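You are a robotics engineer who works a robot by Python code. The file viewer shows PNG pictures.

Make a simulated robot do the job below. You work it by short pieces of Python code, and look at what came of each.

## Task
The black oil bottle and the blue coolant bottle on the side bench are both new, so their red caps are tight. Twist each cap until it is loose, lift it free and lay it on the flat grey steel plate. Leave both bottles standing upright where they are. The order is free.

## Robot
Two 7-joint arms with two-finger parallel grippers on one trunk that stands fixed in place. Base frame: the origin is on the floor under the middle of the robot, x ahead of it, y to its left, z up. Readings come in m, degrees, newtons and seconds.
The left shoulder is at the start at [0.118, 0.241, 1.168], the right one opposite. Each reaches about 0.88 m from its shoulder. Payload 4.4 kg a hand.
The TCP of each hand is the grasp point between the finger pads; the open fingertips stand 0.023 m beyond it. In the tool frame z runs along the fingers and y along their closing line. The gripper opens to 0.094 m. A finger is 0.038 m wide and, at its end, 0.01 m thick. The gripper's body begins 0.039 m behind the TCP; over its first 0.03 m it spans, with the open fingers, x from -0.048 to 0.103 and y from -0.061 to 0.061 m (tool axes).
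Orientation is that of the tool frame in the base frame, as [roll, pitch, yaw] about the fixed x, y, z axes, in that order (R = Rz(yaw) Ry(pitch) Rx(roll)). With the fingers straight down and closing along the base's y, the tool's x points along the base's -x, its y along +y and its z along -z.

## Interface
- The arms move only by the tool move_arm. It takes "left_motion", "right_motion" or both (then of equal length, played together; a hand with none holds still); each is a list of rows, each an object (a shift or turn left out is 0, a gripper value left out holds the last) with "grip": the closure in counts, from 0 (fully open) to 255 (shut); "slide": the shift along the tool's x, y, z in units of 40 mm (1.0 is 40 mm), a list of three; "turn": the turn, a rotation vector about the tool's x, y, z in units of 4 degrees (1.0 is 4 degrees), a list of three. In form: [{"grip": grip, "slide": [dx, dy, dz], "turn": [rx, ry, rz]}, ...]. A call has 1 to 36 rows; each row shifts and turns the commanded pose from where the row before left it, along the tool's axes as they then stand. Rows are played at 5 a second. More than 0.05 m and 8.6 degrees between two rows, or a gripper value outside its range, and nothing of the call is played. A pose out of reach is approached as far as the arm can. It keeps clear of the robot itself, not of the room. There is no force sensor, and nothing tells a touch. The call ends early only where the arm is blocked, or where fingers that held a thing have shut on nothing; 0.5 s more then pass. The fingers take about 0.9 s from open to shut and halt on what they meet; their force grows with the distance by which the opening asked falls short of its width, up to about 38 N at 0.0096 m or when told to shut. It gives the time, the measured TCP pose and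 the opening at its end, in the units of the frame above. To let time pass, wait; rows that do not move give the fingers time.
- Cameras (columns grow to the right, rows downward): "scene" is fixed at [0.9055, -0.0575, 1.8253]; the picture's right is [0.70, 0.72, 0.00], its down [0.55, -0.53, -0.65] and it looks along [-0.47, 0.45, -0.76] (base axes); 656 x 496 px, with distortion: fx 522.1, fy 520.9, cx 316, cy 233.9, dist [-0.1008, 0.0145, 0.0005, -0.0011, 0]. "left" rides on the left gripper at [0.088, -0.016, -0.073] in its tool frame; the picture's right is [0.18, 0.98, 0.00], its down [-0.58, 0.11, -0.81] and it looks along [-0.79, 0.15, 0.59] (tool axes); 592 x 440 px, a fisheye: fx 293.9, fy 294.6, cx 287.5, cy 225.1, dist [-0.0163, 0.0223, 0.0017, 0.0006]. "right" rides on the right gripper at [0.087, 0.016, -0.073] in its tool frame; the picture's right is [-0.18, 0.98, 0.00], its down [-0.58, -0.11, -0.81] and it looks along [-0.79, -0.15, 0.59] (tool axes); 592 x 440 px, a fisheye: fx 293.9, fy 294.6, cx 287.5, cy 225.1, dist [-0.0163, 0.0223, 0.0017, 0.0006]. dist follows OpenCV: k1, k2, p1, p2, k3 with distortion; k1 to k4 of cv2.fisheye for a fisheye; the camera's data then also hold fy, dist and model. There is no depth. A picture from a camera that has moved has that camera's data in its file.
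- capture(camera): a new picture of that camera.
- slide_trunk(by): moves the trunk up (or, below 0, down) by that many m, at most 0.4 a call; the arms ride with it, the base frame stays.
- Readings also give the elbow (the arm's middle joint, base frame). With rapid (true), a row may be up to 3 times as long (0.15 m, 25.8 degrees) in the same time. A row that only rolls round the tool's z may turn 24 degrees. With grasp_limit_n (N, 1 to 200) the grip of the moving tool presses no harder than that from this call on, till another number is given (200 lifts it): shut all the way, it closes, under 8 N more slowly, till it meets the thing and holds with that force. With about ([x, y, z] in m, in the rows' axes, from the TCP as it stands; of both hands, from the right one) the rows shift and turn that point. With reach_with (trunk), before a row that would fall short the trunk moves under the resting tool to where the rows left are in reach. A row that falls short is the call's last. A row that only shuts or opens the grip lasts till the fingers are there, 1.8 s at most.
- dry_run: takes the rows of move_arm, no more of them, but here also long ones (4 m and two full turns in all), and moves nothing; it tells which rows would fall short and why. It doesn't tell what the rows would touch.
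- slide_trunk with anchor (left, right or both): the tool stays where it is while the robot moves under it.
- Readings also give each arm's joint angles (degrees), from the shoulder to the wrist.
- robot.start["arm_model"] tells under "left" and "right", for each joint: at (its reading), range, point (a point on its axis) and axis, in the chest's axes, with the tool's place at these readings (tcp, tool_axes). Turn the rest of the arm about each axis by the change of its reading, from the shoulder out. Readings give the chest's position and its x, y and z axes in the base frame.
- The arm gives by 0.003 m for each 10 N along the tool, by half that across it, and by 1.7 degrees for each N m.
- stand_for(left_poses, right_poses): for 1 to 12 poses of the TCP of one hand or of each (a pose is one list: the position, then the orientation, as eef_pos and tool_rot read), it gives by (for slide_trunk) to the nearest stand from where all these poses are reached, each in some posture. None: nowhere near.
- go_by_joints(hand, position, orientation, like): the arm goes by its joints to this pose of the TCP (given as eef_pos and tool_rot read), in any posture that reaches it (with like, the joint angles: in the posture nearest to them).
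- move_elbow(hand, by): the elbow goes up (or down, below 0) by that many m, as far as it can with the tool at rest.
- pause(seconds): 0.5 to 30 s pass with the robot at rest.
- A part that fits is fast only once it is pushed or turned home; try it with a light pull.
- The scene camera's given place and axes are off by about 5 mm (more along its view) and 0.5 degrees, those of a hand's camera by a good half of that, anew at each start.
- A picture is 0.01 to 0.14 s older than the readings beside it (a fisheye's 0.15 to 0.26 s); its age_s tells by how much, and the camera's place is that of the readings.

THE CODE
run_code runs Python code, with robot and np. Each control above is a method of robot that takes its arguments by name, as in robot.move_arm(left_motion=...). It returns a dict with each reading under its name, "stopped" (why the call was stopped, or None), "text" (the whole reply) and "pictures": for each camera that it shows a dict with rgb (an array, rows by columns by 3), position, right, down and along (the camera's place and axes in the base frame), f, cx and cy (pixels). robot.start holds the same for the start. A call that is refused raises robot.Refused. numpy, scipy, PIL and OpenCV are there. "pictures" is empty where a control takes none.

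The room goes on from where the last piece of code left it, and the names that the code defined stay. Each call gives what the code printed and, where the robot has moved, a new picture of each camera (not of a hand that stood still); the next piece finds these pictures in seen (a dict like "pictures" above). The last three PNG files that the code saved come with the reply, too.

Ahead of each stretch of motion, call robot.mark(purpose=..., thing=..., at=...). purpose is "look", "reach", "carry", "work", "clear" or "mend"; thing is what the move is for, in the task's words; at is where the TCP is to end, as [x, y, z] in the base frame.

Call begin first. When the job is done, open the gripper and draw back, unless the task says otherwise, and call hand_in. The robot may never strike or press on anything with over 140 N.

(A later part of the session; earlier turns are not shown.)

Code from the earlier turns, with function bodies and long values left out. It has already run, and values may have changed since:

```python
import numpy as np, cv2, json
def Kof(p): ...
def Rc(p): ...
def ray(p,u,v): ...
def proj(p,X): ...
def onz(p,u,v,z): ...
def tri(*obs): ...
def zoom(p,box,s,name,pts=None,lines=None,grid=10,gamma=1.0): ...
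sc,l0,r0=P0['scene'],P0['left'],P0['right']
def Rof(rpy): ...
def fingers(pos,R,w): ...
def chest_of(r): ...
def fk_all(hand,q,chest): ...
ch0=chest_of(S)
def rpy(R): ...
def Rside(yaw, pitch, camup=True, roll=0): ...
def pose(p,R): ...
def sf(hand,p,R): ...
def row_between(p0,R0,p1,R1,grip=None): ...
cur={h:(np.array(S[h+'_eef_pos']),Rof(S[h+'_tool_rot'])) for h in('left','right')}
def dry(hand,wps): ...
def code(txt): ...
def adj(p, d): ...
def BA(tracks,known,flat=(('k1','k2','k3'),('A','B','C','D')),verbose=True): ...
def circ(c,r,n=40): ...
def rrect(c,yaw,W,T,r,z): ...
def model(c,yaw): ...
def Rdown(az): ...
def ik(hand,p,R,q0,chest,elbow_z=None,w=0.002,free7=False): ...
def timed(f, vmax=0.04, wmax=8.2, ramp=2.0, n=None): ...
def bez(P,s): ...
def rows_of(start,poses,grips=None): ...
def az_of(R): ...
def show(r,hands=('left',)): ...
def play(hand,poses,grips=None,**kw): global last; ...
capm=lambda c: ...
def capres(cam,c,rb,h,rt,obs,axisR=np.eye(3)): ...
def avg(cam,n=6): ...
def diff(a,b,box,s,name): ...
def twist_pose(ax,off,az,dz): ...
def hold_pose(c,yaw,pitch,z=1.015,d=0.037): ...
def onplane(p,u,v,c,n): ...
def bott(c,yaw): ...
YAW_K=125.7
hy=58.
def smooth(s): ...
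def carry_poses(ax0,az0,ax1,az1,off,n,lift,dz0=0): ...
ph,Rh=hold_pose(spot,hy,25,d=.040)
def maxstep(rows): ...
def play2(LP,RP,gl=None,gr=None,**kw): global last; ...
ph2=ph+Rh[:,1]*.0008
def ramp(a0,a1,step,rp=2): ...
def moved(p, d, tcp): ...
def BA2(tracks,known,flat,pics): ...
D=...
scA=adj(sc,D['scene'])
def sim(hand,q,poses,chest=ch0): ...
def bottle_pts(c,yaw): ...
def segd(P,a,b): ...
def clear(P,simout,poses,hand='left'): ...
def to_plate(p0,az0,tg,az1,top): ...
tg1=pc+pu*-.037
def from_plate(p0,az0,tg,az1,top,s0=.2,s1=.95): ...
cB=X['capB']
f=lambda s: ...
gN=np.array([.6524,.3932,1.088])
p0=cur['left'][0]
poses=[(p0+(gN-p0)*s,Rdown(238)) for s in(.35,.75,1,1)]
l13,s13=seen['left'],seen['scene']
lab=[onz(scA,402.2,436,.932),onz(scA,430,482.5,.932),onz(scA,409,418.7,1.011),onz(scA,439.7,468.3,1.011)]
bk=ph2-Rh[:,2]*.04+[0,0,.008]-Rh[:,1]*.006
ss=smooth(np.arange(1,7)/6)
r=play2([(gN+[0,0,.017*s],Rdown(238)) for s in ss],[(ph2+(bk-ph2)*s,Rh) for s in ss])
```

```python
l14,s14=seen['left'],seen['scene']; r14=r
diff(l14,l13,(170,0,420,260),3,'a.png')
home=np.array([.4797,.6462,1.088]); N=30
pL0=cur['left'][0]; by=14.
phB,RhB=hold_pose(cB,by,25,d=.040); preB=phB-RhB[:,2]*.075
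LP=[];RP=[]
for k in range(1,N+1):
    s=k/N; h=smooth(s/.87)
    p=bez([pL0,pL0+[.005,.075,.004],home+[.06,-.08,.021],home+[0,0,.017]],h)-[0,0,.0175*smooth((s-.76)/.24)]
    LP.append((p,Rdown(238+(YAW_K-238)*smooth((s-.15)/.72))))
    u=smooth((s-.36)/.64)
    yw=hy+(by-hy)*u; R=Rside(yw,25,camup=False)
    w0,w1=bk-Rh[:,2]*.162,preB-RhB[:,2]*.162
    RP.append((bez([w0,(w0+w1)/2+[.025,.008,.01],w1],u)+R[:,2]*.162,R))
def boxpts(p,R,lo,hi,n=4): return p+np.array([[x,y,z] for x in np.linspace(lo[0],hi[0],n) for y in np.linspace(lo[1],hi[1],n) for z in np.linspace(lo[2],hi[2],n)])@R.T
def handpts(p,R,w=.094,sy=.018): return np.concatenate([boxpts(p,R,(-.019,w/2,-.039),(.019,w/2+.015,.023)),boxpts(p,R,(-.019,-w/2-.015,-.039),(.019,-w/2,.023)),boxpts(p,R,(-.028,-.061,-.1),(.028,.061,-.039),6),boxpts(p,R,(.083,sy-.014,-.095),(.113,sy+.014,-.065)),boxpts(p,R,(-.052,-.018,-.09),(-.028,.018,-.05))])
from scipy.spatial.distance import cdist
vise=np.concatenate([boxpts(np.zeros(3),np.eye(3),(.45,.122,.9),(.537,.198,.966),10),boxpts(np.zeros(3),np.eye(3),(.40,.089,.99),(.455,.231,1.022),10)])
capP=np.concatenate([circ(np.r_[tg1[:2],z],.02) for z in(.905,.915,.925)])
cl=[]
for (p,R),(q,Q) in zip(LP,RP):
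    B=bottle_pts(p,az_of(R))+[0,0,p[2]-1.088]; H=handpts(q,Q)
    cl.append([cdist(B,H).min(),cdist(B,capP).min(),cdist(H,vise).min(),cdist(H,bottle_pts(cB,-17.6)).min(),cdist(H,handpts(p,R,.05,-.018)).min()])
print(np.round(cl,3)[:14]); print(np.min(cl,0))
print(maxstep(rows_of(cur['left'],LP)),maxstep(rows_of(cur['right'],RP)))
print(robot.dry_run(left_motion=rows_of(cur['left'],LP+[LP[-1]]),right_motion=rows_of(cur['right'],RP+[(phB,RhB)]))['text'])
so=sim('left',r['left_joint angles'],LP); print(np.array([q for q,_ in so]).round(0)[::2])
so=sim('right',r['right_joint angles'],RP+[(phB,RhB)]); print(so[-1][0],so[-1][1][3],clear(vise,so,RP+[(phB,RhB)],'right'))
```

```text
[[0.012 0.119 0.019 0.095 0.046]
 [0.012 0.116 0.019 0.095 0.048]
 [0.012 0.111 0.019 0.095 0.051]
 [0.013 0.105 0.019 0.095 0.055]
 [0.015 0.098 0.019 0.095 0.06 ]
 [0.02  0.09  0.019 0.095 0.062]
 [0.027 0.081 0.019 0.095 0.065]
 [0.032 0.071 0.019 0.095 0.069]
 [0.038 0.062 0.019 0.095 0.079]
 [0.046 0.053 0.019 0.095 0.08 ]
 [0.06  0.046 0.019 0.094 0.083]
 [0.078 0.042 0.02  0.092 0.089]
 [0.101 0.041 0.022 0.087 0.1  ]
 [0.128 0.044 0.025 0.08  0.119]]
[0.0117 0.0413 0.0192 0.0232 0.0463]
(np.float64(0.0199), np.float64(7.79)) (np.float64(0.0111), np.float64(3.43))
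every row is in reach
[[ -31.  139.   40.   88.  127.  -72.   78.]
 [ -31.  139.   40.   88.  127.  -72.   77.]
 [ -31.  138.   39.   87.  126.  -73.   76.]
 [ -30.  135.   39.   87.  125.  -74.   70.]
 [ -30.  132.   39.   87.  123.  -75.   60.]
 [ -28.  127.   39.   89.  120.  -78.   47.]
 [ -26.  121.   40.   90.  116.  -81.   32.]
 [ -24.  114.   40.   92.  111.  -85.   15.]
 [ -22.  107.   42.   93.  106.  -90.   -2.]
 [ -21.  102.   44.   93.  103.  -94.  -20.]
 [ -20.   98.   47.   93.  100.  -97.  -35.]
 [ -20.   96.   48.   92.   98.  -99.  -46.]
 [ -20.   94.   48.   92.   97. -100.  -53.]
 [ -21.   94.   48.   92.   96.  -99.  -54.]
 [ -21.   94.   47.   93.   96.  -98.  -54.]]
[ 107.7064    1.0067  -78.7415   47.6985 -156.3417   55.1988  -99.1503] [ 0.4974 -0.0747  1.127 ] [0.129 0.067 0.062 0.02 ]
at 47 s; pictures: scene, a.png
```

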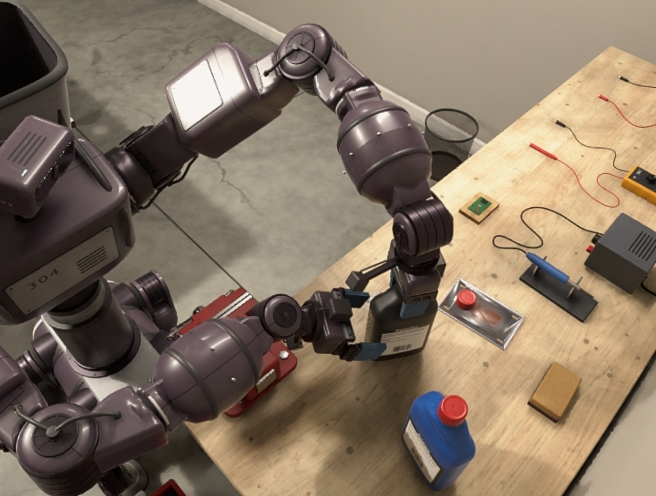

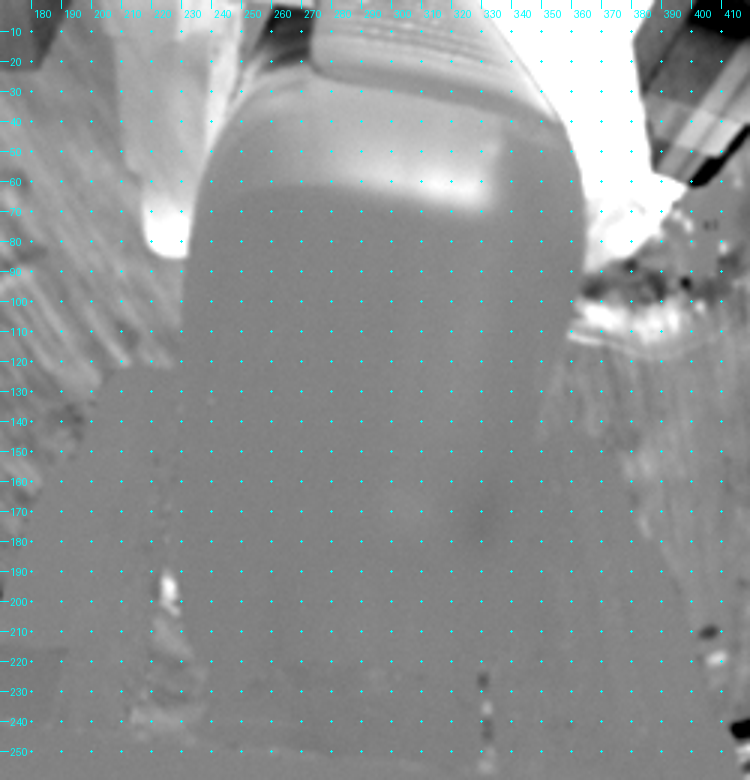

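```python
robot.mark(purpose='carry',thing='black oil bottle, back to its place',at=[float(x) for x in LP[-1][0]])
r=play2(LP,RP)
s15=avg('scene',4); l15=r['pictures']['left']; r15=r
diff(s15,sc,(370,140,470,270),7,'a.png'); zoom(s15,(370,140,470,270),7,'b.png',gamma=.7)
```

```text
t 53.8 stopped None chest [0.1135, -0.0006, 1.1566]
left pos [0.4802, 0.6479, 1.0961] cmd [0.4797 0.6462 1.0875] err mm [0.5 1.7 8.6] rot err [ 0.2 -0.1 -0.2] az 125.5 w 0.047 q [-21.0, 94.4, 48.1, 91.7, 96.6, -98.8, -54.4] elbow [0.1397, 0.6178, 1.1984]
right pos [0.727, 0.254, 1.0483] cmd [0.7276 0.2524 1.0467] err mm [-0.6  1.6  1.6] rot err [0.06 0.12 0.18] az -166.0 w 0.0937 q [113.3, 10.0, -84.9, 70.8, -151.7, 67.2, -88.9] elbow [0.5187, -0.1174, 1.1757]
{"left joints allow a turn about the tool's z of": [110.0, -220.0], "right joints allow a turn about the tool's z of": [270.0, -40.0]}
Traceback (most recent call last):
  File "code49", line 4, in <module>
    s15=avg('scene',4); l15=r['pictures']['left']; r15=r
                            ~~~~~~~~~~~~~^^^^^^^^
KeyError: 'left'
at 54 s; pictures: scene, right, left
```

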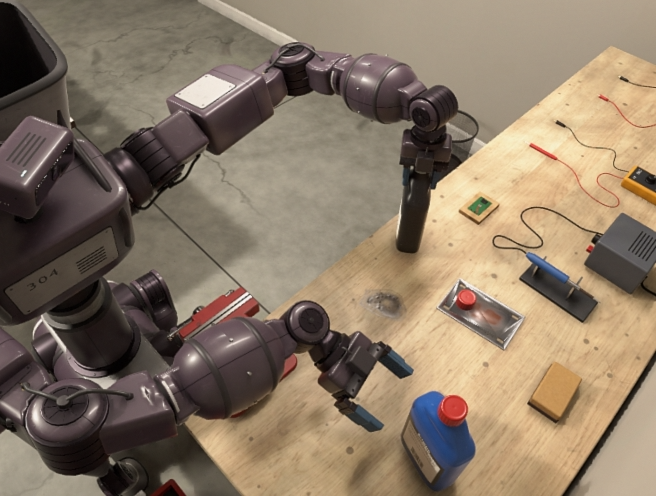

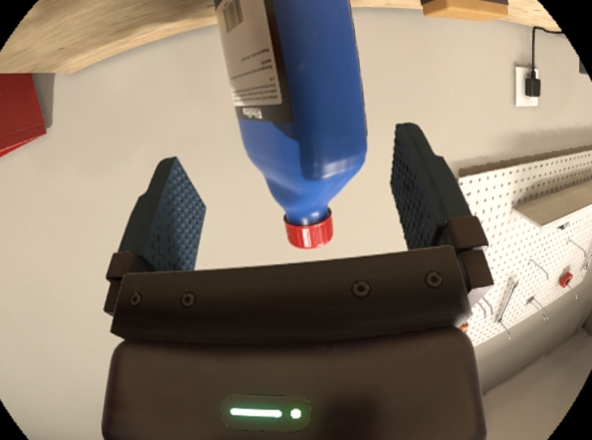

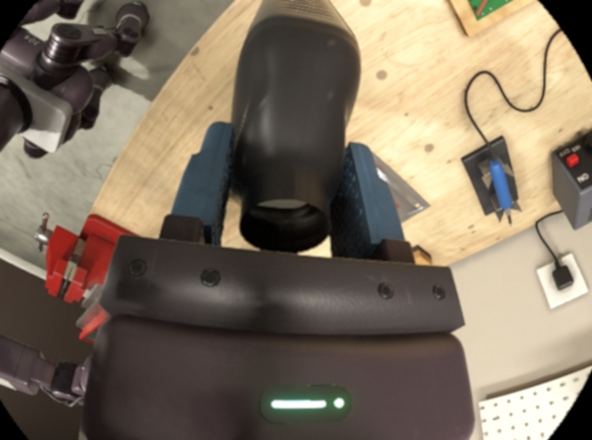

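```python
l15,rr15=seen['left'],seen['right']; r15=r
diff(s15,sc,(370,140,470,270),7,'a.png'); zoom(s15,(370,140,470,270),7,'b.png',gamma=.7)
zoom(rr15,(230,130,390,270),6,'c.png',lines=[proj(adj(rr15,D['right']),m) for m in capm(cB)])
qL=np.array(r['left_joint angles'])
up=np.array([.4797,.6462,1.19])
for azb in(-40,-20):
    hv=cB+[0,0,.055]
    f=lambda s:(bez([cur['left'][0],up,up+[.02,-.02,.03],hv+[-.03,.03,.03],hv],s),Rdown(YAW_K+(azb-YAW_K)*smooth((s-.15)/.85)))
    poses=[f(s) for s in timed(f)]
    so=sim('left',qL,poses); print(np.array([q for q,_ in so]).round(0)[::2]); print(dry('left',poses)['text'])
for ez in(1.15,1.2,1.25,1.3): print(ez,ik('left',cB+[0,0,.004],Rdown(0),np.array([110,30,-60,45,90,-100,-150.]),ch0,ez,free7=True),ik('left',cB+[0,0,.004],Rdown(0),np.array([-50,140,60,45,120,-100,-150.]),ch0,ez,free7=True))
```

```text
[[ -21.   94.   49.   92.   97. -100.  -54.]
 [ -19.   99.   52.   89.  100. -105.  -56.]
 [ -18.  105.   50.   87.  105. -103.  -69.]
 [ -19.  111.   48.   86.  109. -100.  -84.]
 [ -21.  117.   47.   84.  113.  -96.  -98.]
 [ -25.  124.   48.   81.  118.  -93. -113.]
 [ -29.  130.   50.   77.  121.  -91. -129.]
 [ -33.  137.   52.   72.  124.  -90. -144.]
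 [ -38.  144.   55.   66.  126.  -89. -160.]
 [ -46.  147.   65.   57.  123.  -92. -172.]
 [ -58.  147.   90.   47.  109. -100. -172.]
 [ -63.  147.  102.   40.  100. -102. -172.]]
left hand would fall short: row 19, 20, 21, 22, 23, 24 (row 19: joint 2 at its end (1 is at the shoulder); short by 0.015 m and 4.0 degrees; another posture of the arm reaches the last pose; with reach_with the robot looks for a place from which the rows are in reach)
[[ -21.   94.   49.   92.   97. -100.  -54.]
 [ -19.   99.   52.   89.  100. -105.  -55.]
 [ -18.  106.   50.   87.  105. -103.  -68.]
 [ -19.  113.   48.   85.  110.  -99.  -82.]
 [ -22.  120.   47.   83.  115.  -95.  -97.]
 [ -26.  127.   49.   79.  119.  -92. -111.]
 [ -31.  134.   51.   75.  123.  -90. -127.]
 [ -36.  142.   54.   68.  126.  -89. -142.]
 [ -43.  147.   60.   58.  127.  -90. -158.]
 [ -51.  147.   72.   48.  121.  -94. -172.]
 [ -59.  147.   89.   40.  110.  -98. -172.]]
left hand would fall short: row 18, 19, 20, 21, 22 (row 18: joint 2 at its end (1 is at the shoulder); short by 0.035 m and 8.0 degrees; another posture of the arm reaches the last pose; with reach_with the robot looks for a place from which the rows are in reach)
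1.15 (array([  97.3,   41.6,  -30.5,   47.6,   57.9, -115. , -162.3]), 0.02, array([0.519 , 0.3503, 1.1598])) (array([ -64. ,  147. ,   90.1,   71.8,  105.6,  -70.4, -151.5]), 87.97, array([0.4034, 0.4626, 1.271 ]))
1.2 (array([ 103.6,   48.1,  -54.2,   47.9,   79.6, -106.1, -158.6]), 0.0, array([0.5104, 0.3712, 1.2   ])) (array([ -64. ,  147. ,   90. ,   71.8,  105.6,  -70.4, -151.5]), 87.97, array([0.4034, 0.4626, 1.271 ]))
1.25 (array([ 113.6,   51.8,  -82. ,   48.2,  101.4,  -95.7, -158.7]), 0.0, array([0.5012, 0.3744, 1.2499])) (array([ -64. ,  147. ,   90. ,   71.8,  105.7,  -70.4, -151.5]), 87.97, array([0.4034, 0.4625, 1.2711]))
1.3 (array([ 125. ,   50.5, -112.2,   48.1,  124.5,  -85.5, -163. ]), 0.0, array([0.4938, 0.3547, 1.2997])) (array([ -64. ,  147. ,   90. ,   71.8,  105.7,  -70.3, -151.5]), 87.97, array([0.4034, 0.4625, 1.2712]))
at 54 s; pictures: scene, a.png, b.png, c.png
```

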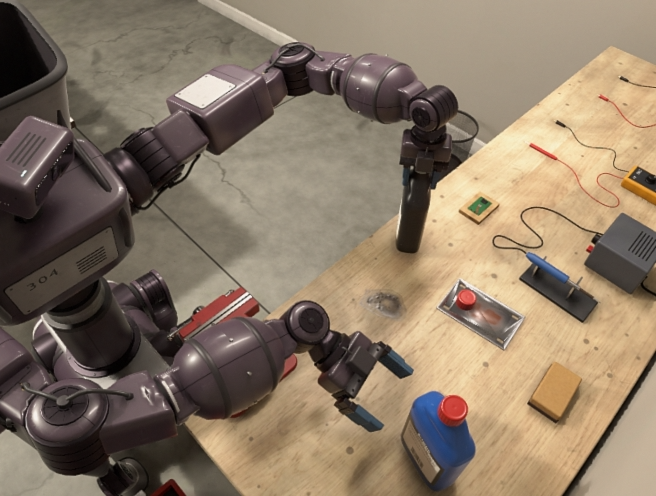

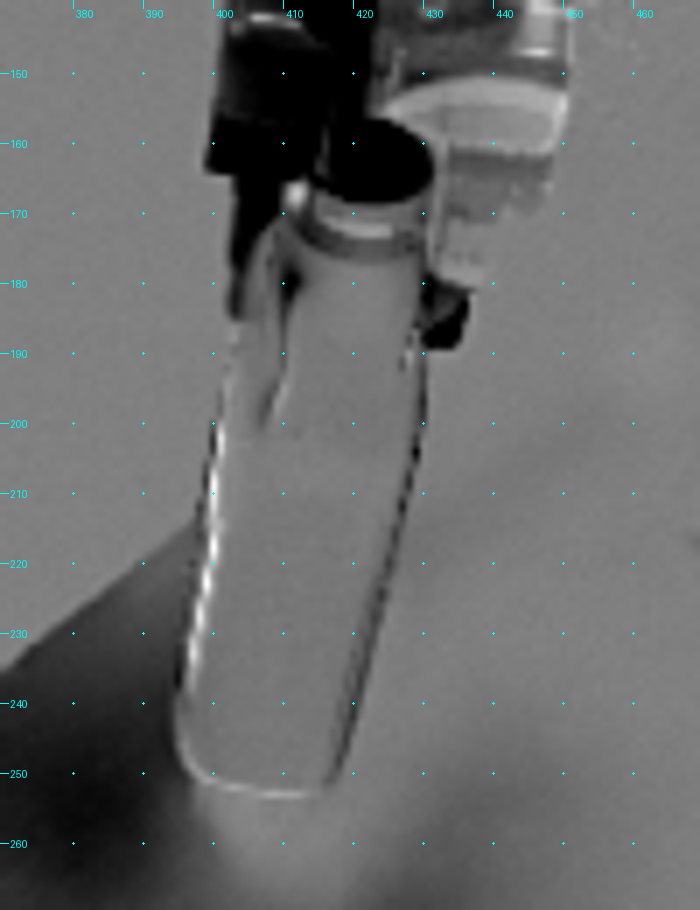

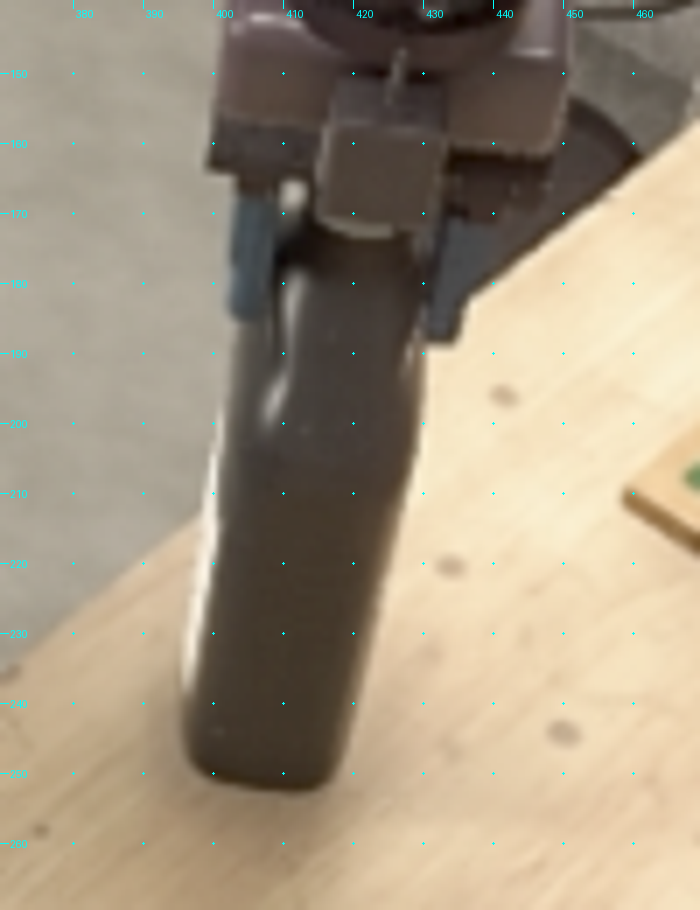

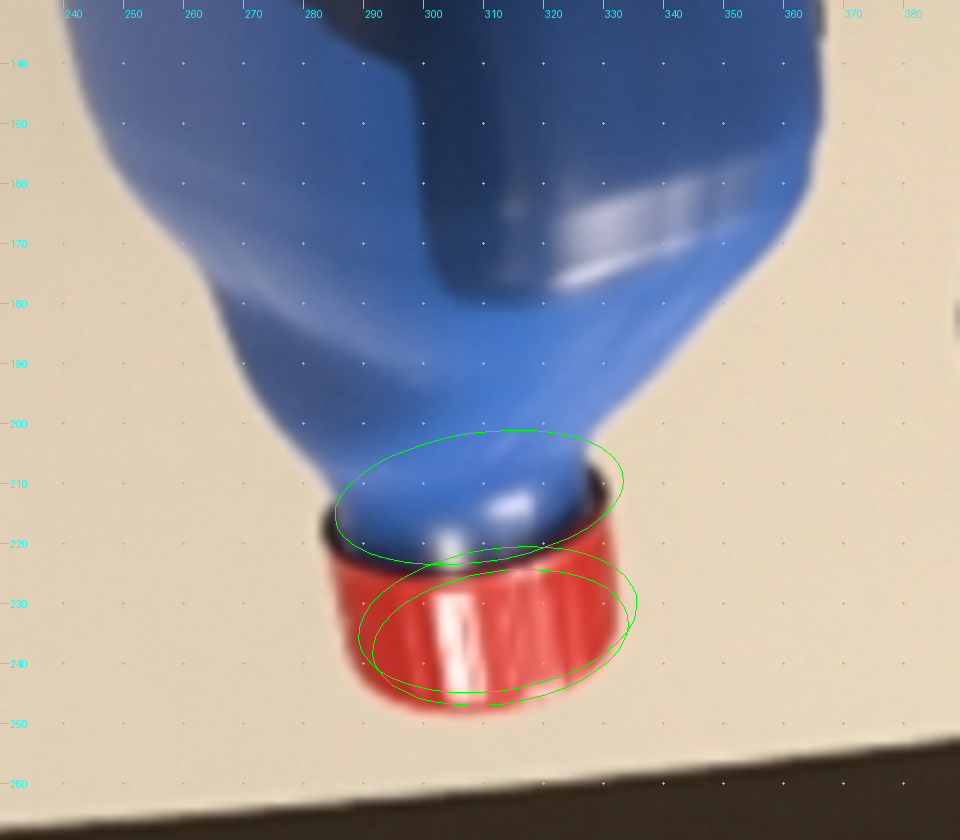

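```python
BK=bottle_pts(home,YAW_K); BB=bottle_pts(cB,-17.6)
def jpath(qa,qb,n=25):
    so=[];ps=[]
    for s in np.linspace(0,1,n):
        q=qa+(qb-qa)*s; p,R,pts,_=fk_all('left',q,ch0); so.append((q,pts)); ps.append((p,R))
    return so,ps
for upP in ([.4797,.6462,1.21],[.50,.63,1.22]):
  upP=np.array(upP)
  qa=sim('left',qL,[(cur['left'][0]+(upP-cur['left'][0])*s,Rdown(YAW_K)) for s in np.linspace(0,1,10)])[-1][0]
  for ez in(1.24,1.28,1.31):
    qb,e,el=ik('left',cB+[0,0,.08],Rdown(-4),np.array([110,50,-70,45,90,-100,-160.]),ch0,ez)
    so,ps=jpath(qa,qb); P=np.array([p for p,_ in ps]); u=(P[-1]-P[0])/np.linalg.norm(P[-1]-P[0])
    print(qa.round(0),qb,e,'dev',np.linalg.norm(np.cross(P-P[0],u),axis=1).max().round(3),'zmin',P[:,2].min().round(3),'zmax',P[:,2].max().round(3),'tilt',max(np.degrees(np.arccos(-R[2,2]/np.linalg.norm(R[:,2]))) for _,R in ps).round(0),clear(BK,so,ps),min(cdist(handpts(p,R,.08,-.018),np.r_[BK,BB]).min() for p,R in ps).round(3))
print(P[::3].round(3))
```

```text
[ -17.  100.   58.   84.   99. -113.  -55.] [ 110.8   44.9  -49.7   38.5   74.2 -112.9 -167.5] 0.0 dev 0.216 zmin 1.012 zmax 1.21 tilt 25.0 [ 0.048 -0.051 -0.064  0.07 ] 0.003
[ -17.  100.   58.   84.   99. -113.  -55.] [ 119.1   48.6  -79.    38.8   99.2 -103.7 -166.9] 0.0 dev 0.223 zmin 0.997 zmax 1.21 tilt 30.0 [ 0.05  -0.054 -0.067  0.056] 0.002
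[ -17.  100.   58.   84.   99. -113.  -55.] [ 126.2   48.6 -101.5   38.7  117.2  -97.1 -169.2] 0.0 dev 0.239 zmin 0.974 zmax 1.21 tilt 35.0 [ 0.05  -0.05  -0.063  0.047] 0.001
[ -17.  104.   56.   83.  102. -111.  -53.] [ 110.8   44.9  -49.7   38.5   74.2 -112.9 -167.5] 0.0 dev 0.216 zmin 1.021 zmax 1.22 tilt 25.0 [ 0.049 -0.051 -0.064  0.076] 0.002
[ -17.  104.   56.   83.  102. -111.  -53.] [ 119.1   48.6  -79.    38.8   99.2 -103.7 -166.9] 0.0 dev 0.223 zmin 1.004 zmax 1.22 tilt 30.0 [ 0.052 -0.053 -0.066  0.063] 0.001
[ -17.  104.   56.   83.  102. -111.  -53.] [ 126.2   48.6 -101.5   38.7  117.2  -97.1 -169.2] 0.0 dev 0.239 zmin 0.982 zmax 1.22 tilt 34.0 [ 0.052 -0.051 -0.064  0.053] 0.001
[[0.5   0.63  1.22 ]
 [0.499 0.667 1.159]
 [0.527 0.667 1.086]
 [0.581 0.628 1.023]
 [0.649 0.558 0.986]
 [0.714 0.473 0.985]
 [0.769 0.39  1.02 ]
 [0.81  0.324 1.092]
 [0.832 0.279 1.205]]
at 54 s; pictures: none, as the robot has not moved
```

```python
pS=np.array([.4797,.6462,1.097]); hvB=cB+[0,0,.05]
def way(t,z): return np.r_[pS[:2]+(hvB[:2]-pS[:2])*t,z]
res=[]
for ta in(.1,.25,.4,.55,.7):
    pa=way(ta,1.21); aza=YAW_K-100*ta
    f=lambda s:(bez([pS,pS+[0,0,.08],pS+[0,0,.115],pa],s),Rdown(YAW_K+(aza-YAW_K)*smooth((s-.35)/.65)))
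    qa=sim('left',qL,[f(s) for s in np.linspace(0,1,14)])[-1][0]
    for tb in(ta+.15,ta+.3,1.0):
        pb=way(tb,1.21)
        for ez in(1.30,1.36):
            qb,e,el=ik('left',pb,Rdown(YAW_K-129*tb),np.array([110,70,-60,65,90,-100,-120.]),ch0,ez)
            so,ps=jpath(qa,qb,15); P=np.array([p for p,_ in ps]); u=(P[-1]-P[0])/np.linalg.norm(P[-1]-P[0])
            print(ta,round(tb,2),qa.round(0),qb.round(0),e,'dev',np.linalg.norm(np.cross(P-P[0],u),axis=1).max().round(3),'len',np.linalg.norm(np.diff(P,axis=0),axis=1).sum().round(2),np.linalg.norm(P[-1]-P[0]).round(2),'z',P[:,2].min().round(3),P[:,2].max().round(3),clear(BK,so,ps).min())
```

```text
0.1 0.25 [ -18.  106.   54.   85.  104. -108.  -61.] [ 147.  106. -116.   90.  107. -101.  -77.] 0.0 dev 0.024 len 0.1 0.08 z 1.189 1.21 0.123
0.1 0.25 [ -18.  106.   54.   85.  104. -108.  -61.] [ 170.  104. -142.   89.  109.  -98.  -78.] 0.07 dev 0.034 len 0.13 0.08 z 1.18 1.21 0.113
0.1 0.4 [ -18.  106.   54.   85.  104. -108.  -61.] [ 124.   97.  -92.   87.  108. -100.  -90.] 0.0 dev 0.047 len 0.19 0.15 z 1.166 1.21 0.1
0.1 0.4 [ -18.  106.   54.   85.  104. -108.  -61.] [ 161.   92. -140.   86.  118.  -90.  -94.] 0.0 dev 0.083 len 0.28 0.15 z 1.129 1.21 0.07
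0.1 1.0 [ -18.  106.   54.   85.  104. -108.  -61.] [ 124.   49.  -92.   38.  110. -100. -168.] 0.0 dev 0.23 len 0.77 0.46 z 0.99 1.21 -0.059
0.1 1.0 [ -18.  106.   54.   85.  104. -108.  -61.] [ 132.   46. -119.   38.  132.  -93. -172.] 0.09 dev 0.259 len 0.82 0.46 z 0.954 1.21 -0.068
0.25 0.4 [-21. 116.  50.  83. 112. -99. -71.] [ 124.   97.  -92.   87.  108. -100.  -90.] 0.0 dev 0.042 len 0.2 0.08 z 1.172 1.212 0.111
0.25 0.4 [-21. 116.  50.  83. 112. -99. -71.] [ 161.   92. -140.   86.  118.  -90.  -94.] 0.0 dev 0.081 len 0.27 0.08 z 1.132 1.21 0.078
0.25 0.55 [-21. 116.  50.  83. 112. -99. -71.] [ 120.   87.  -86.   81.  108. -100. -104.] 0.0 dev 0.072 len 0.31 0.15 z 1.145 1.21 0.081
0.25 0.55 [-21. 116.  50.  83. 112. -99. -71.] [ 146.   84. -124.   81.  119.  -90. -109.] 0.0 dev 0.104 len 0.36 0.15 z 1.11 1.21 0.063
0.25 1.0 [-21. 116.  50.  83. 112. -99. -71.] [ 124.   49.  -92.   38.  110. -100. -168.] 0.0 dev 0.226 len 0.8 0.38 z 1.0 1.21 -0.054
0.25 1.0 [-21. 116.  50.  83. 112. -99. -71.] [ 132.   46. -119.   38.  132.  -93. -172.] 0.09 dev 0.256 len 0.84 0.38 z 0.96 1.21 -0.062
0.4 0.55 [-26. 127.  49.  78. 120. -93. -84.] [ 120.   87.  -86.   81.  108. -100. -104.] 0.0 dev 0.068 len 0.4 0.08 z 1.153 1.232 0.091
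0.4 0.55 [-26. 127.  49.  78. 120. -93. -84.] [ 146.   84. -124.   81.  119.  -90. -109.] 0.0 dev 0.101 len 0.46 0.08 z 1.116 1.225 0.071
0.4 0.7 [-26. 127.  49.  78. 120. -93. -84.] [ 120.   76.  -85.   72.  107. -100. -122.] 0.0 dev 0.105 len 0.53 0.15 z 1.122 1.229 0.054
0.4 0.7 [-26. 127.  49.  78. 120. -93. -84.] [ 139.   74. -118.   72.  122.  -89. -127.] 0.0 dev 0.134 len 0.57 0.15 z 1.085 1.221 0.038
0.4 1.0 [-26. 127.  49.  78. 120. -93. -84.] [ 124.   49.  -92.   38.  110. -100. -168.] 0.0 dev 0.225 len 0.9 0.31 z 1.007 1.223 -0.047
0.4 1.0 [-26. 127.  49.  78. 120. -93. -84.] [ 132.   46. -119.   38.  132.  -93. -172.] 0.09 dev 0.253 len 0.93 0.31 z 0.967 1.216 -0.06
0.55 0.7 [-32. 139.  51.  71. 126. -90. -98.] [ 120.   76.  -85.   72.  107. -100. -122.] 0.0 dev 0.103 len 0.67 0.08 z 1.131 1.269 0.063
0.55 0.7 [-32. 139.  51.  71. 126. -90. -98.] [ 139.   74. -118.   72.  122.  -89. -127.] 0.0 dev 0.131 len 0.72 0.08 z 1.096 1.26 0.046
0.55 0.85 [-32. 139.  51.  71. 126. -90. -98.] [ 121.   64.  -86.   59.  106. -100. -142.] 0.0 dev 0.15 len 0.83 0.15 z 1.089 1.264 0.023
0.55 0.85 [-32. 139.  51.  71. 126. -90. -98.] [ 137.   61. -119.   59.  127.  -89. -148.] 0.0 dev 0.183 len 0.87 0.15 z 1.046 1.255 -0.0
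0.55 1.0 [-32. 139.  51.  71. 126. -90. -98.] [ 124.   49.  -92.   38.  110. -100. -168.] 0.0 dev 0.225 len 1.05 0.23 z 1.018 1.262 -0.04
0.55 1.0 [-32. 139.  51.  71. 126. -90. -98.] [ 132.   46. -119.   38.  132.  -93. -172.] 0.09 dev 0.252 len 1.08 0.23 z 0.977 1.249 -0.057
0.7 0.85 [ -39.  147.   56.   59.  129.  -90. -113.] [ 121.   64.  -86.   59.  106. -100. -142.] 0.0 dev 0.137 len 0.99 0.1 z 1.095 1.313 0.026
0.7 0.85 [ -39.  147.   56.   59.  129.  -90. -113.] [ 137.   61. -119.   59.  127.  -89. -148.] 0.0 dev 0.171 len 1.04 0.1 z 1.054 1.3 0.007
0.7 1.0 [ -39.  147.   56.   59.  129.  -90. -113.] [ 124.   49.  -92.   38.  110. -100. -168.] 0.0 dev 0.216 len 1.23 0.17 z 1.022 1.305 -0.031
0.7 1.0 [ -39.  147.   56.   59.  129.  -90. -113.] [ 132.   46. -119.   38.  132.  -93. -172.] 0.09 dev 0.244 len 1.26 0.17 z 0.988 1.295 -0.057
0.7 1.0 [ -39.  147.   56.   59.  129.  -90. -113.] [ 124.   49.  -92.   38.  110. -100. -168.] 0.0 dev 0.216 len 1.23 0.17 z 1.022 1.305 -0.031
0.7 1.0 [ -39.  147.   56.   59.  129.  -90. -113.] [ 132.   46. -119.   38.  132.  -93. -172.] 0.09 dev 0.244 len 1.26 0.17 z 0.988 1.295 -0.057
at 54 s; pictures: none, as the robot has not moved
```

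```python
RK=Rdown(YAW_K); ta,tb=.12,.32
pa=way(ta,1.21); aza=YAW_K-12
f=lambda s:(bez([pS,pS+[0,0,.08],pS+[0,0,.115],pa],s),Rdown(YAW_K+(aza-YAW_K)*smooth((s-.35)/.65)))
poses=[f(s) for s in timed(f,vmax=.03)]
pre_=[(pS-[0,0,.005],RK),(pS-[0,0,.001],RK),(pS-[0,0,.001],RK)]
t=dry('left',pre_+poses)['text'];print(t); assert 'every row' in t
robot.mark(purpose='clear',thing='black oil bottle',at=[float(x) for x in pa])
r=play('left',pre_+poses,[255,255,40]+[40]*len(poses))
qa=np.array(r['left_joint angles']); pb=way(tb,1.21); azb=55.
qb,e,el=ik('left',pb,Rdown(azb),np.array([110,90,-70,85,100,-100,-110.]),ch0,1.288)
so,ps=jpath(qa,qb,15); P=np.array([p for p,_ in ps]); print(qb,e,P[:,2].min(),clear(BK,so,ps))
assert r['stopped'] is None and P[:,2].min()>1.17
robot.mark(purpose='reach',thing='red cap of the blue coolant bottle',at=[float(x) for x in cB+[0,0,.004]])
r=robot.go_by_joints(hand='left',position=[float(x) for x in pb],orientation=rpy(Rdown(azb)),like=[float(x) for x in qb])
cur['left']=(pb,Rdown(azb)); show(r,('left','right')); print(r['text'][:300])
```

```text
every row is in reach
t 57.0 stopped None chest [0.114, 0.0006, 1.1558]
left pos [0.5217, 0.6016, 1.2096] cmd [0.522  0.6021 1.21  ] err mm [-0.3 -0.5 -0.4] rot err [ 0.36 -0.06 -0.1 ] az 113.6 w 0.0789 q [-15.9, 106.9, 51.3, 84.6, 104.8, -106.7, -61.9] elbow [0.1903, 0.5977, 1.2634]
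{"left joints allow a turn about the tool's z of": [110.0, -230.0]}
[ 116.6  102.   -82.7   89.   107.  -102.5 -111.1] 0.0 1.1848285748812648 [0.187 0.136 0.123 0.124]
t 63.5 stopped None chest [0.1139, 0.0006, 1.156]
left pos [0.5929, 0.5289, 1.2099] cmd [0.5926 0.5286 1.21  ] err mm [ 0.3  0.3 -0.1] rot err [-0.25  0.17  0.2 ] az 55.2 w 0.0789 q [117.4, 101.9, -83.7, 88.6, 107.4, -102.5, -111.2] elbow [0.2555, 0.5793, 1.2871]
right pos [0.7273, 0.2546, 1.0485] cmd [0.7276 0.2524 1.0467] err mm [-0.3  2.2  1.8] rot err [0.06 0.12 0.28] az -165.9 w 0.0937 q [113.4, 10.0, -84.9, 70.9, -151.6, 67.3, -88.9] elbow [0.5159, -0.1171, 1.1759]
time: 63.5
left_eef_pos: [0.5929, 0.5289, 1.2099]
left_tool_rot: [180.0, 0.3, 55.2]
left_gripper_width: 0.0789
left_joint angles: [117.4, 101.9, -83.7, 88.6, 107.4, -102.5, -111.2]
left_elbow: [0.2555, 0.5793, 1.2871]
right_eef_pos: [0.7273, 0.2546, 1.0485]
right_tool_rot: [179.8, 64.9, -165.9]
righ
at 64 s; pictures: scene, left
```

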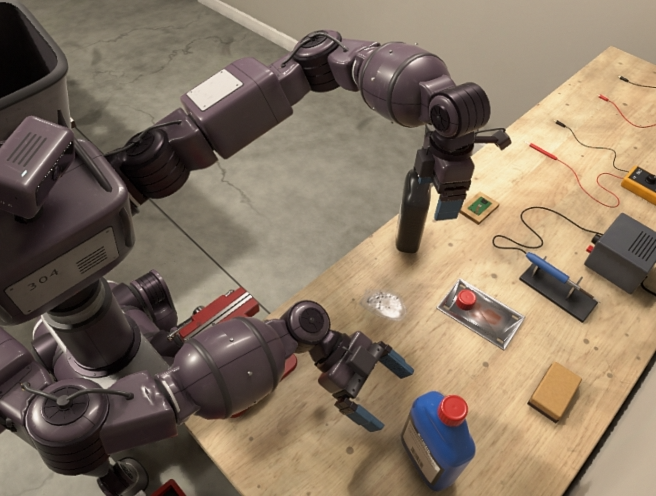

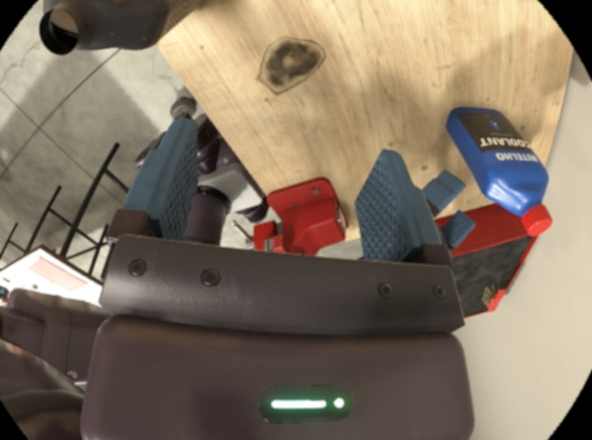

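```python
l16,s16=seen['left'],seen['scene']; r16=r
cB=np.array([.8322,.2775,1.125]); hvB=cB+[0,0,.04]; p0=cur['left'][0]
for az1 in (-4,):
    f=lambda s:(bez([p0,hvB+[-.03,.03,.04],hvB],s),Rdown(azb+(az1-azb)*s))
    poses=[f(s) for s in timed(f,vmax=.035)]
    so=sim('left',r['left_joint angles'],poses+[(cB+[0,0,.004],Rdown(az1))]); print(so[-2][0],so[-1][0],so[-1][1][3],clear(BK,so,poses+poses[-1:]))
az1=round(az1+(-168-so[-1][0][6])); print(az1)
f=lambda s:(bez([p0,hvB+[-.03,.03,.04],hvB],s),Rdown(azb+(az1-azb)*s))
poses=[f(s) for s in timed(f,vmax=.035)]; poses+=poses[-1:]
exL=[(cB+[0,0,.004],Rdown(az1+a)) for a in(0,31,31,80,130,170,200,240,290,335)]
exR=[cur['right']]*(len(poses)+2)+[(phB,RhB)]*8
t=robot.dry_run(left_motion=rows_of(cur['left'],poses+exL),right_motion=rows_of(cur['right'],exR))['text']; print(t)
assert 'every row' in t and clear(BK,so,poses).min()>.04
r=play('left',poses,list(np.linspace(40,60,len(poses))))
```

```text
[ 116.848    50.76    -82.5902   44.6316  102.2387  -98.7961 -164.2794] [ 113.8909   51.754   -82.7532   48.2501  102.0307  -95.4677 -162.6102] [0.5011 0.3739 1.2514] [0.152 0.166 0.155 0.201]
-9
every row is in reach
t 66.8 stopped None chest [0.1137, 0.0006, 1.1561]
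left pos [0.8328, 0.2766, 1.1655] cmd [0.8322 0.2775 1.165 ] err mm [ 0.6 -0.9  0.5] rot err [0.05 0.3  0.2 ] az -8.8 w 0.0729 q [116.7, 50.5, -82.2, 44.2, 102.0, -99.2, -169.3] elbow [0.501, 0.3631, 1.265]
{"left joints allow a turn about the tool's z of": [0.0, -340.0]}
at 67 s; pictures: scene, left
```

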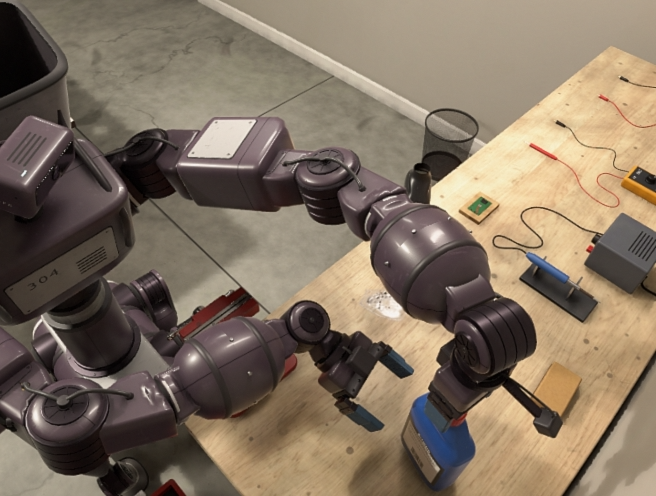

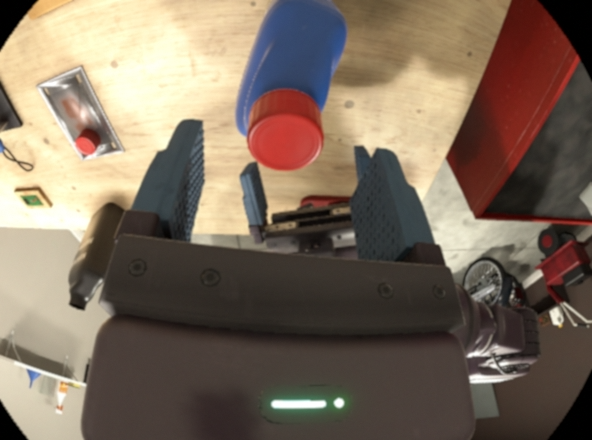

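```python
l17,s17=seen['left'],seen['scene']; r17=r; rr17=avg('right',3)
l17A=adj(l17,D['left']); p17,R17=np.array(r['left_eef_pos']),Rof(r['left_tool_rot'])
zoom(l17,(220,65,350,185),8,'a.png',lines=[proj(l17A,m) for m in capm(cB)])
zoom(rr17,(230,130,390,270),6,'b.png',lines=[proj(adj(rr17,D['right']),m) for m in capm(cB)])
print(onz(l17A,285.7,141.5,1.125),R17.T@(onz(l17A,285.7,141.5,1.125)-p17))
```

```text
[0.8326 0.2774 1.125 ] [-0.0001 -0.0007  0.0405]
at 67 s; pictures: a.png, b.png
```

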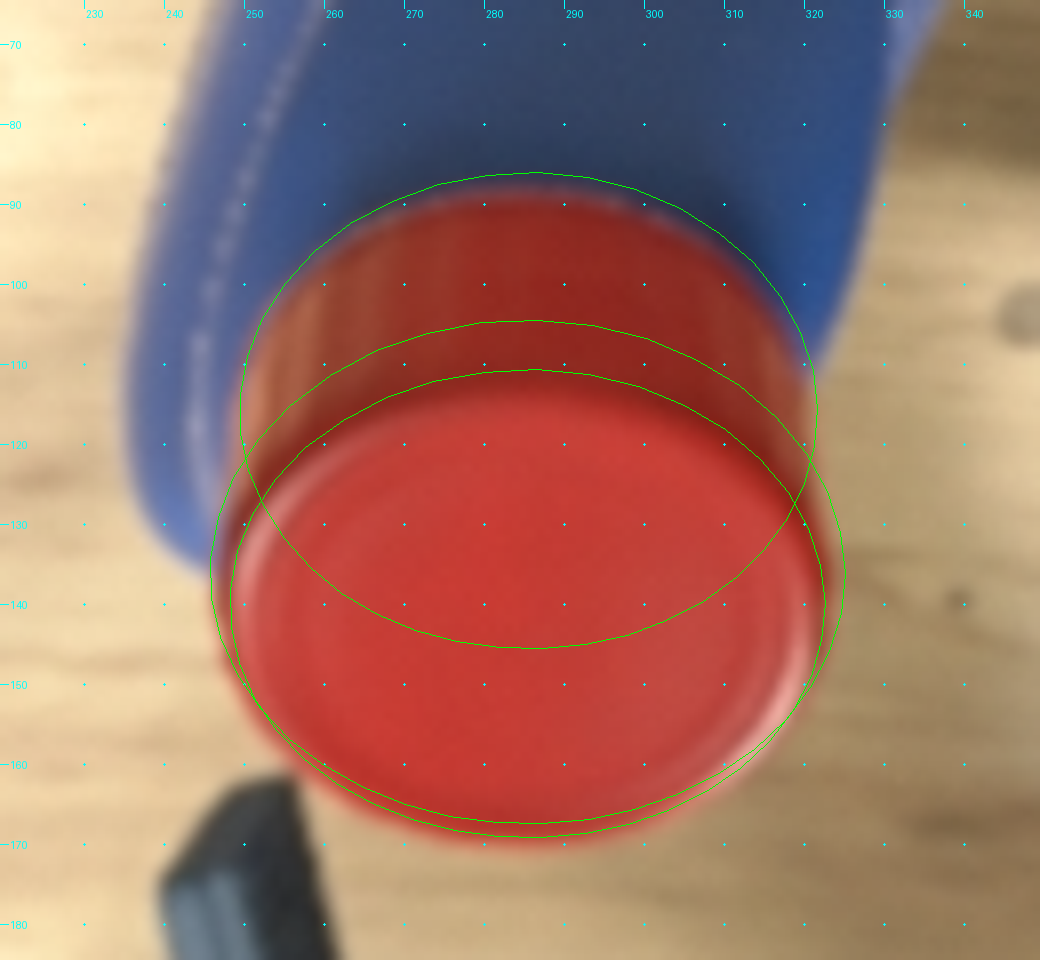

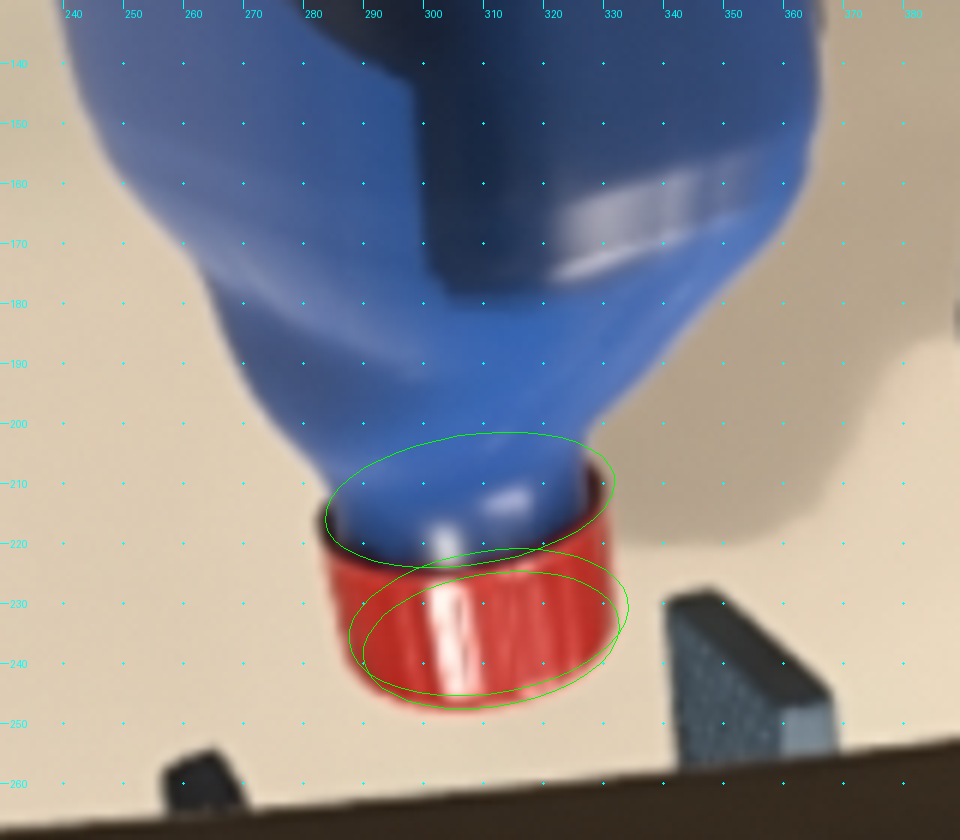

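```python
axB=np.array([.8311,.2783,1.1285]); p0=cur['left'][0]
f=lambda s:(bez([p0,np.r_[axB[:2],p0[2]-.015],axB],s),Rdown(az1))
poses=[f(s) for s in timed(f,vmax=0.016)]; n=len(poses)
robot.mark(purpose='reach',thing='red cap of the blue coolant bottle',at=[float(x) for x in axB])
r=play('left',poses+[poses[-1]],list(np.linspace(65,100,n))+[255])
assert r['stopped'] is None and .036<r['left_gripper_width']<.042
robot.mark(purpose='work',thing='blue coolant bottle, turned in place to face the right hand',at=[float(x) for x in axB])
azT=az1+by+17.6
r=play('left',[(axB,Rdown(a)) for a in ramp(az1,azT,8)])
```

```text
t 69.1 stopped None chest [0.1137, 0.0007, 1.1561]
left pos [0.83, 0.2779, 1.129] cmd [0.8311 0.2783 1.1285] err mm [-1.1 -0.4  0.5] rot err [0.13 0.18 0.2 ] az -8.8 w 0.0388 q [114.4, 52.1, -84.1, 48.8, 103.1, -95.2, -167.2] elbow [0.4995, 0.3756, 1.2519]
{"left joints allow a turn about the tool's z of": [0.0, -340.0]}
t 70.6 stopped None chest [0.114, 0.0006, 1.1558]
left pos [0.831, 0.279, 1.128] cmd [0.8311 0.2783 1.1285] err mm [-0.1  0.7 -0.5] rot err [ 0.11  0.26 -0.  ] az 22.6 w 0.0388 q [115.2, 52.1, -86.1, 48.7, 104.5, -94.4, -136.3] elbow [0.496, 0.3764, 1.2588]
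{"left joints allow a turn about the tool's z of": [30.0, -310.0]}
at 71 s; pictures: scene, left
```

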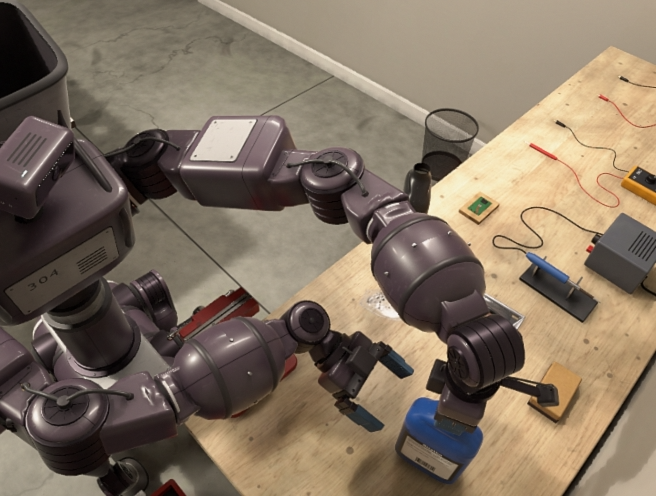

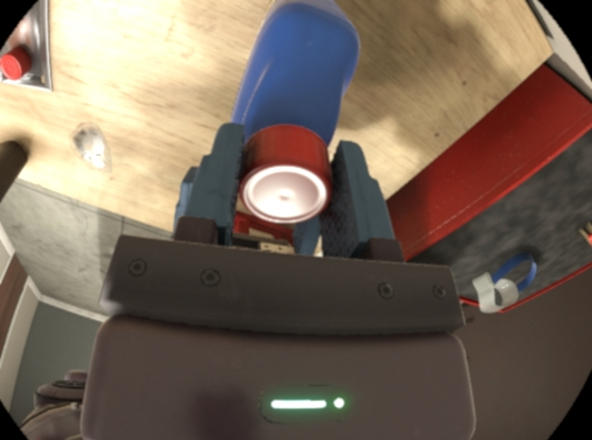

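```python
l18,s18=seen['left'],seen['scene']; r18=r; rr18=avg('right',3)
zoom(rr18,(190,0,390,270),4,'a.png',gamma=.8,lines=[proj(adj(rr18,D['right']),m) for m in [rrect(cB,by,.11,.057,.015,z) for z in(.96,1.015,1.05)]+capm(cB)[2:]])
p18,R18=np.array(r['left_eef_pos']),Rof(r['left_tool_rot'])
zoom(l18,(200,105,380,255),6,'b.png',lines=[proj(adj(l18,D['left']),m) for m in capm(p18+R18@[0,0,.0035])],gamma=.8)
show(r,('right',))
```

```text
t 70.6 stopped None chest [0.114, 0.0006, 1.1558]
right pos [0.728, 0.2542, 1.0474] cmd [0.7276 0.2524 1.0467] err mm [0.4 1.8 0.7] rot err [0.06 0.12 0.28] az -165.9 w 0.0937 q [113.4, 10.0, -84.9, 70.9, -151.6, 67.3, -88.9] elbow [0.5168, -0.1141, 1.1743]
{"left joints allow a turn about the tool's z of": [30.0, -310.0]}
at 71 s; pictures: a.png, b.png
```

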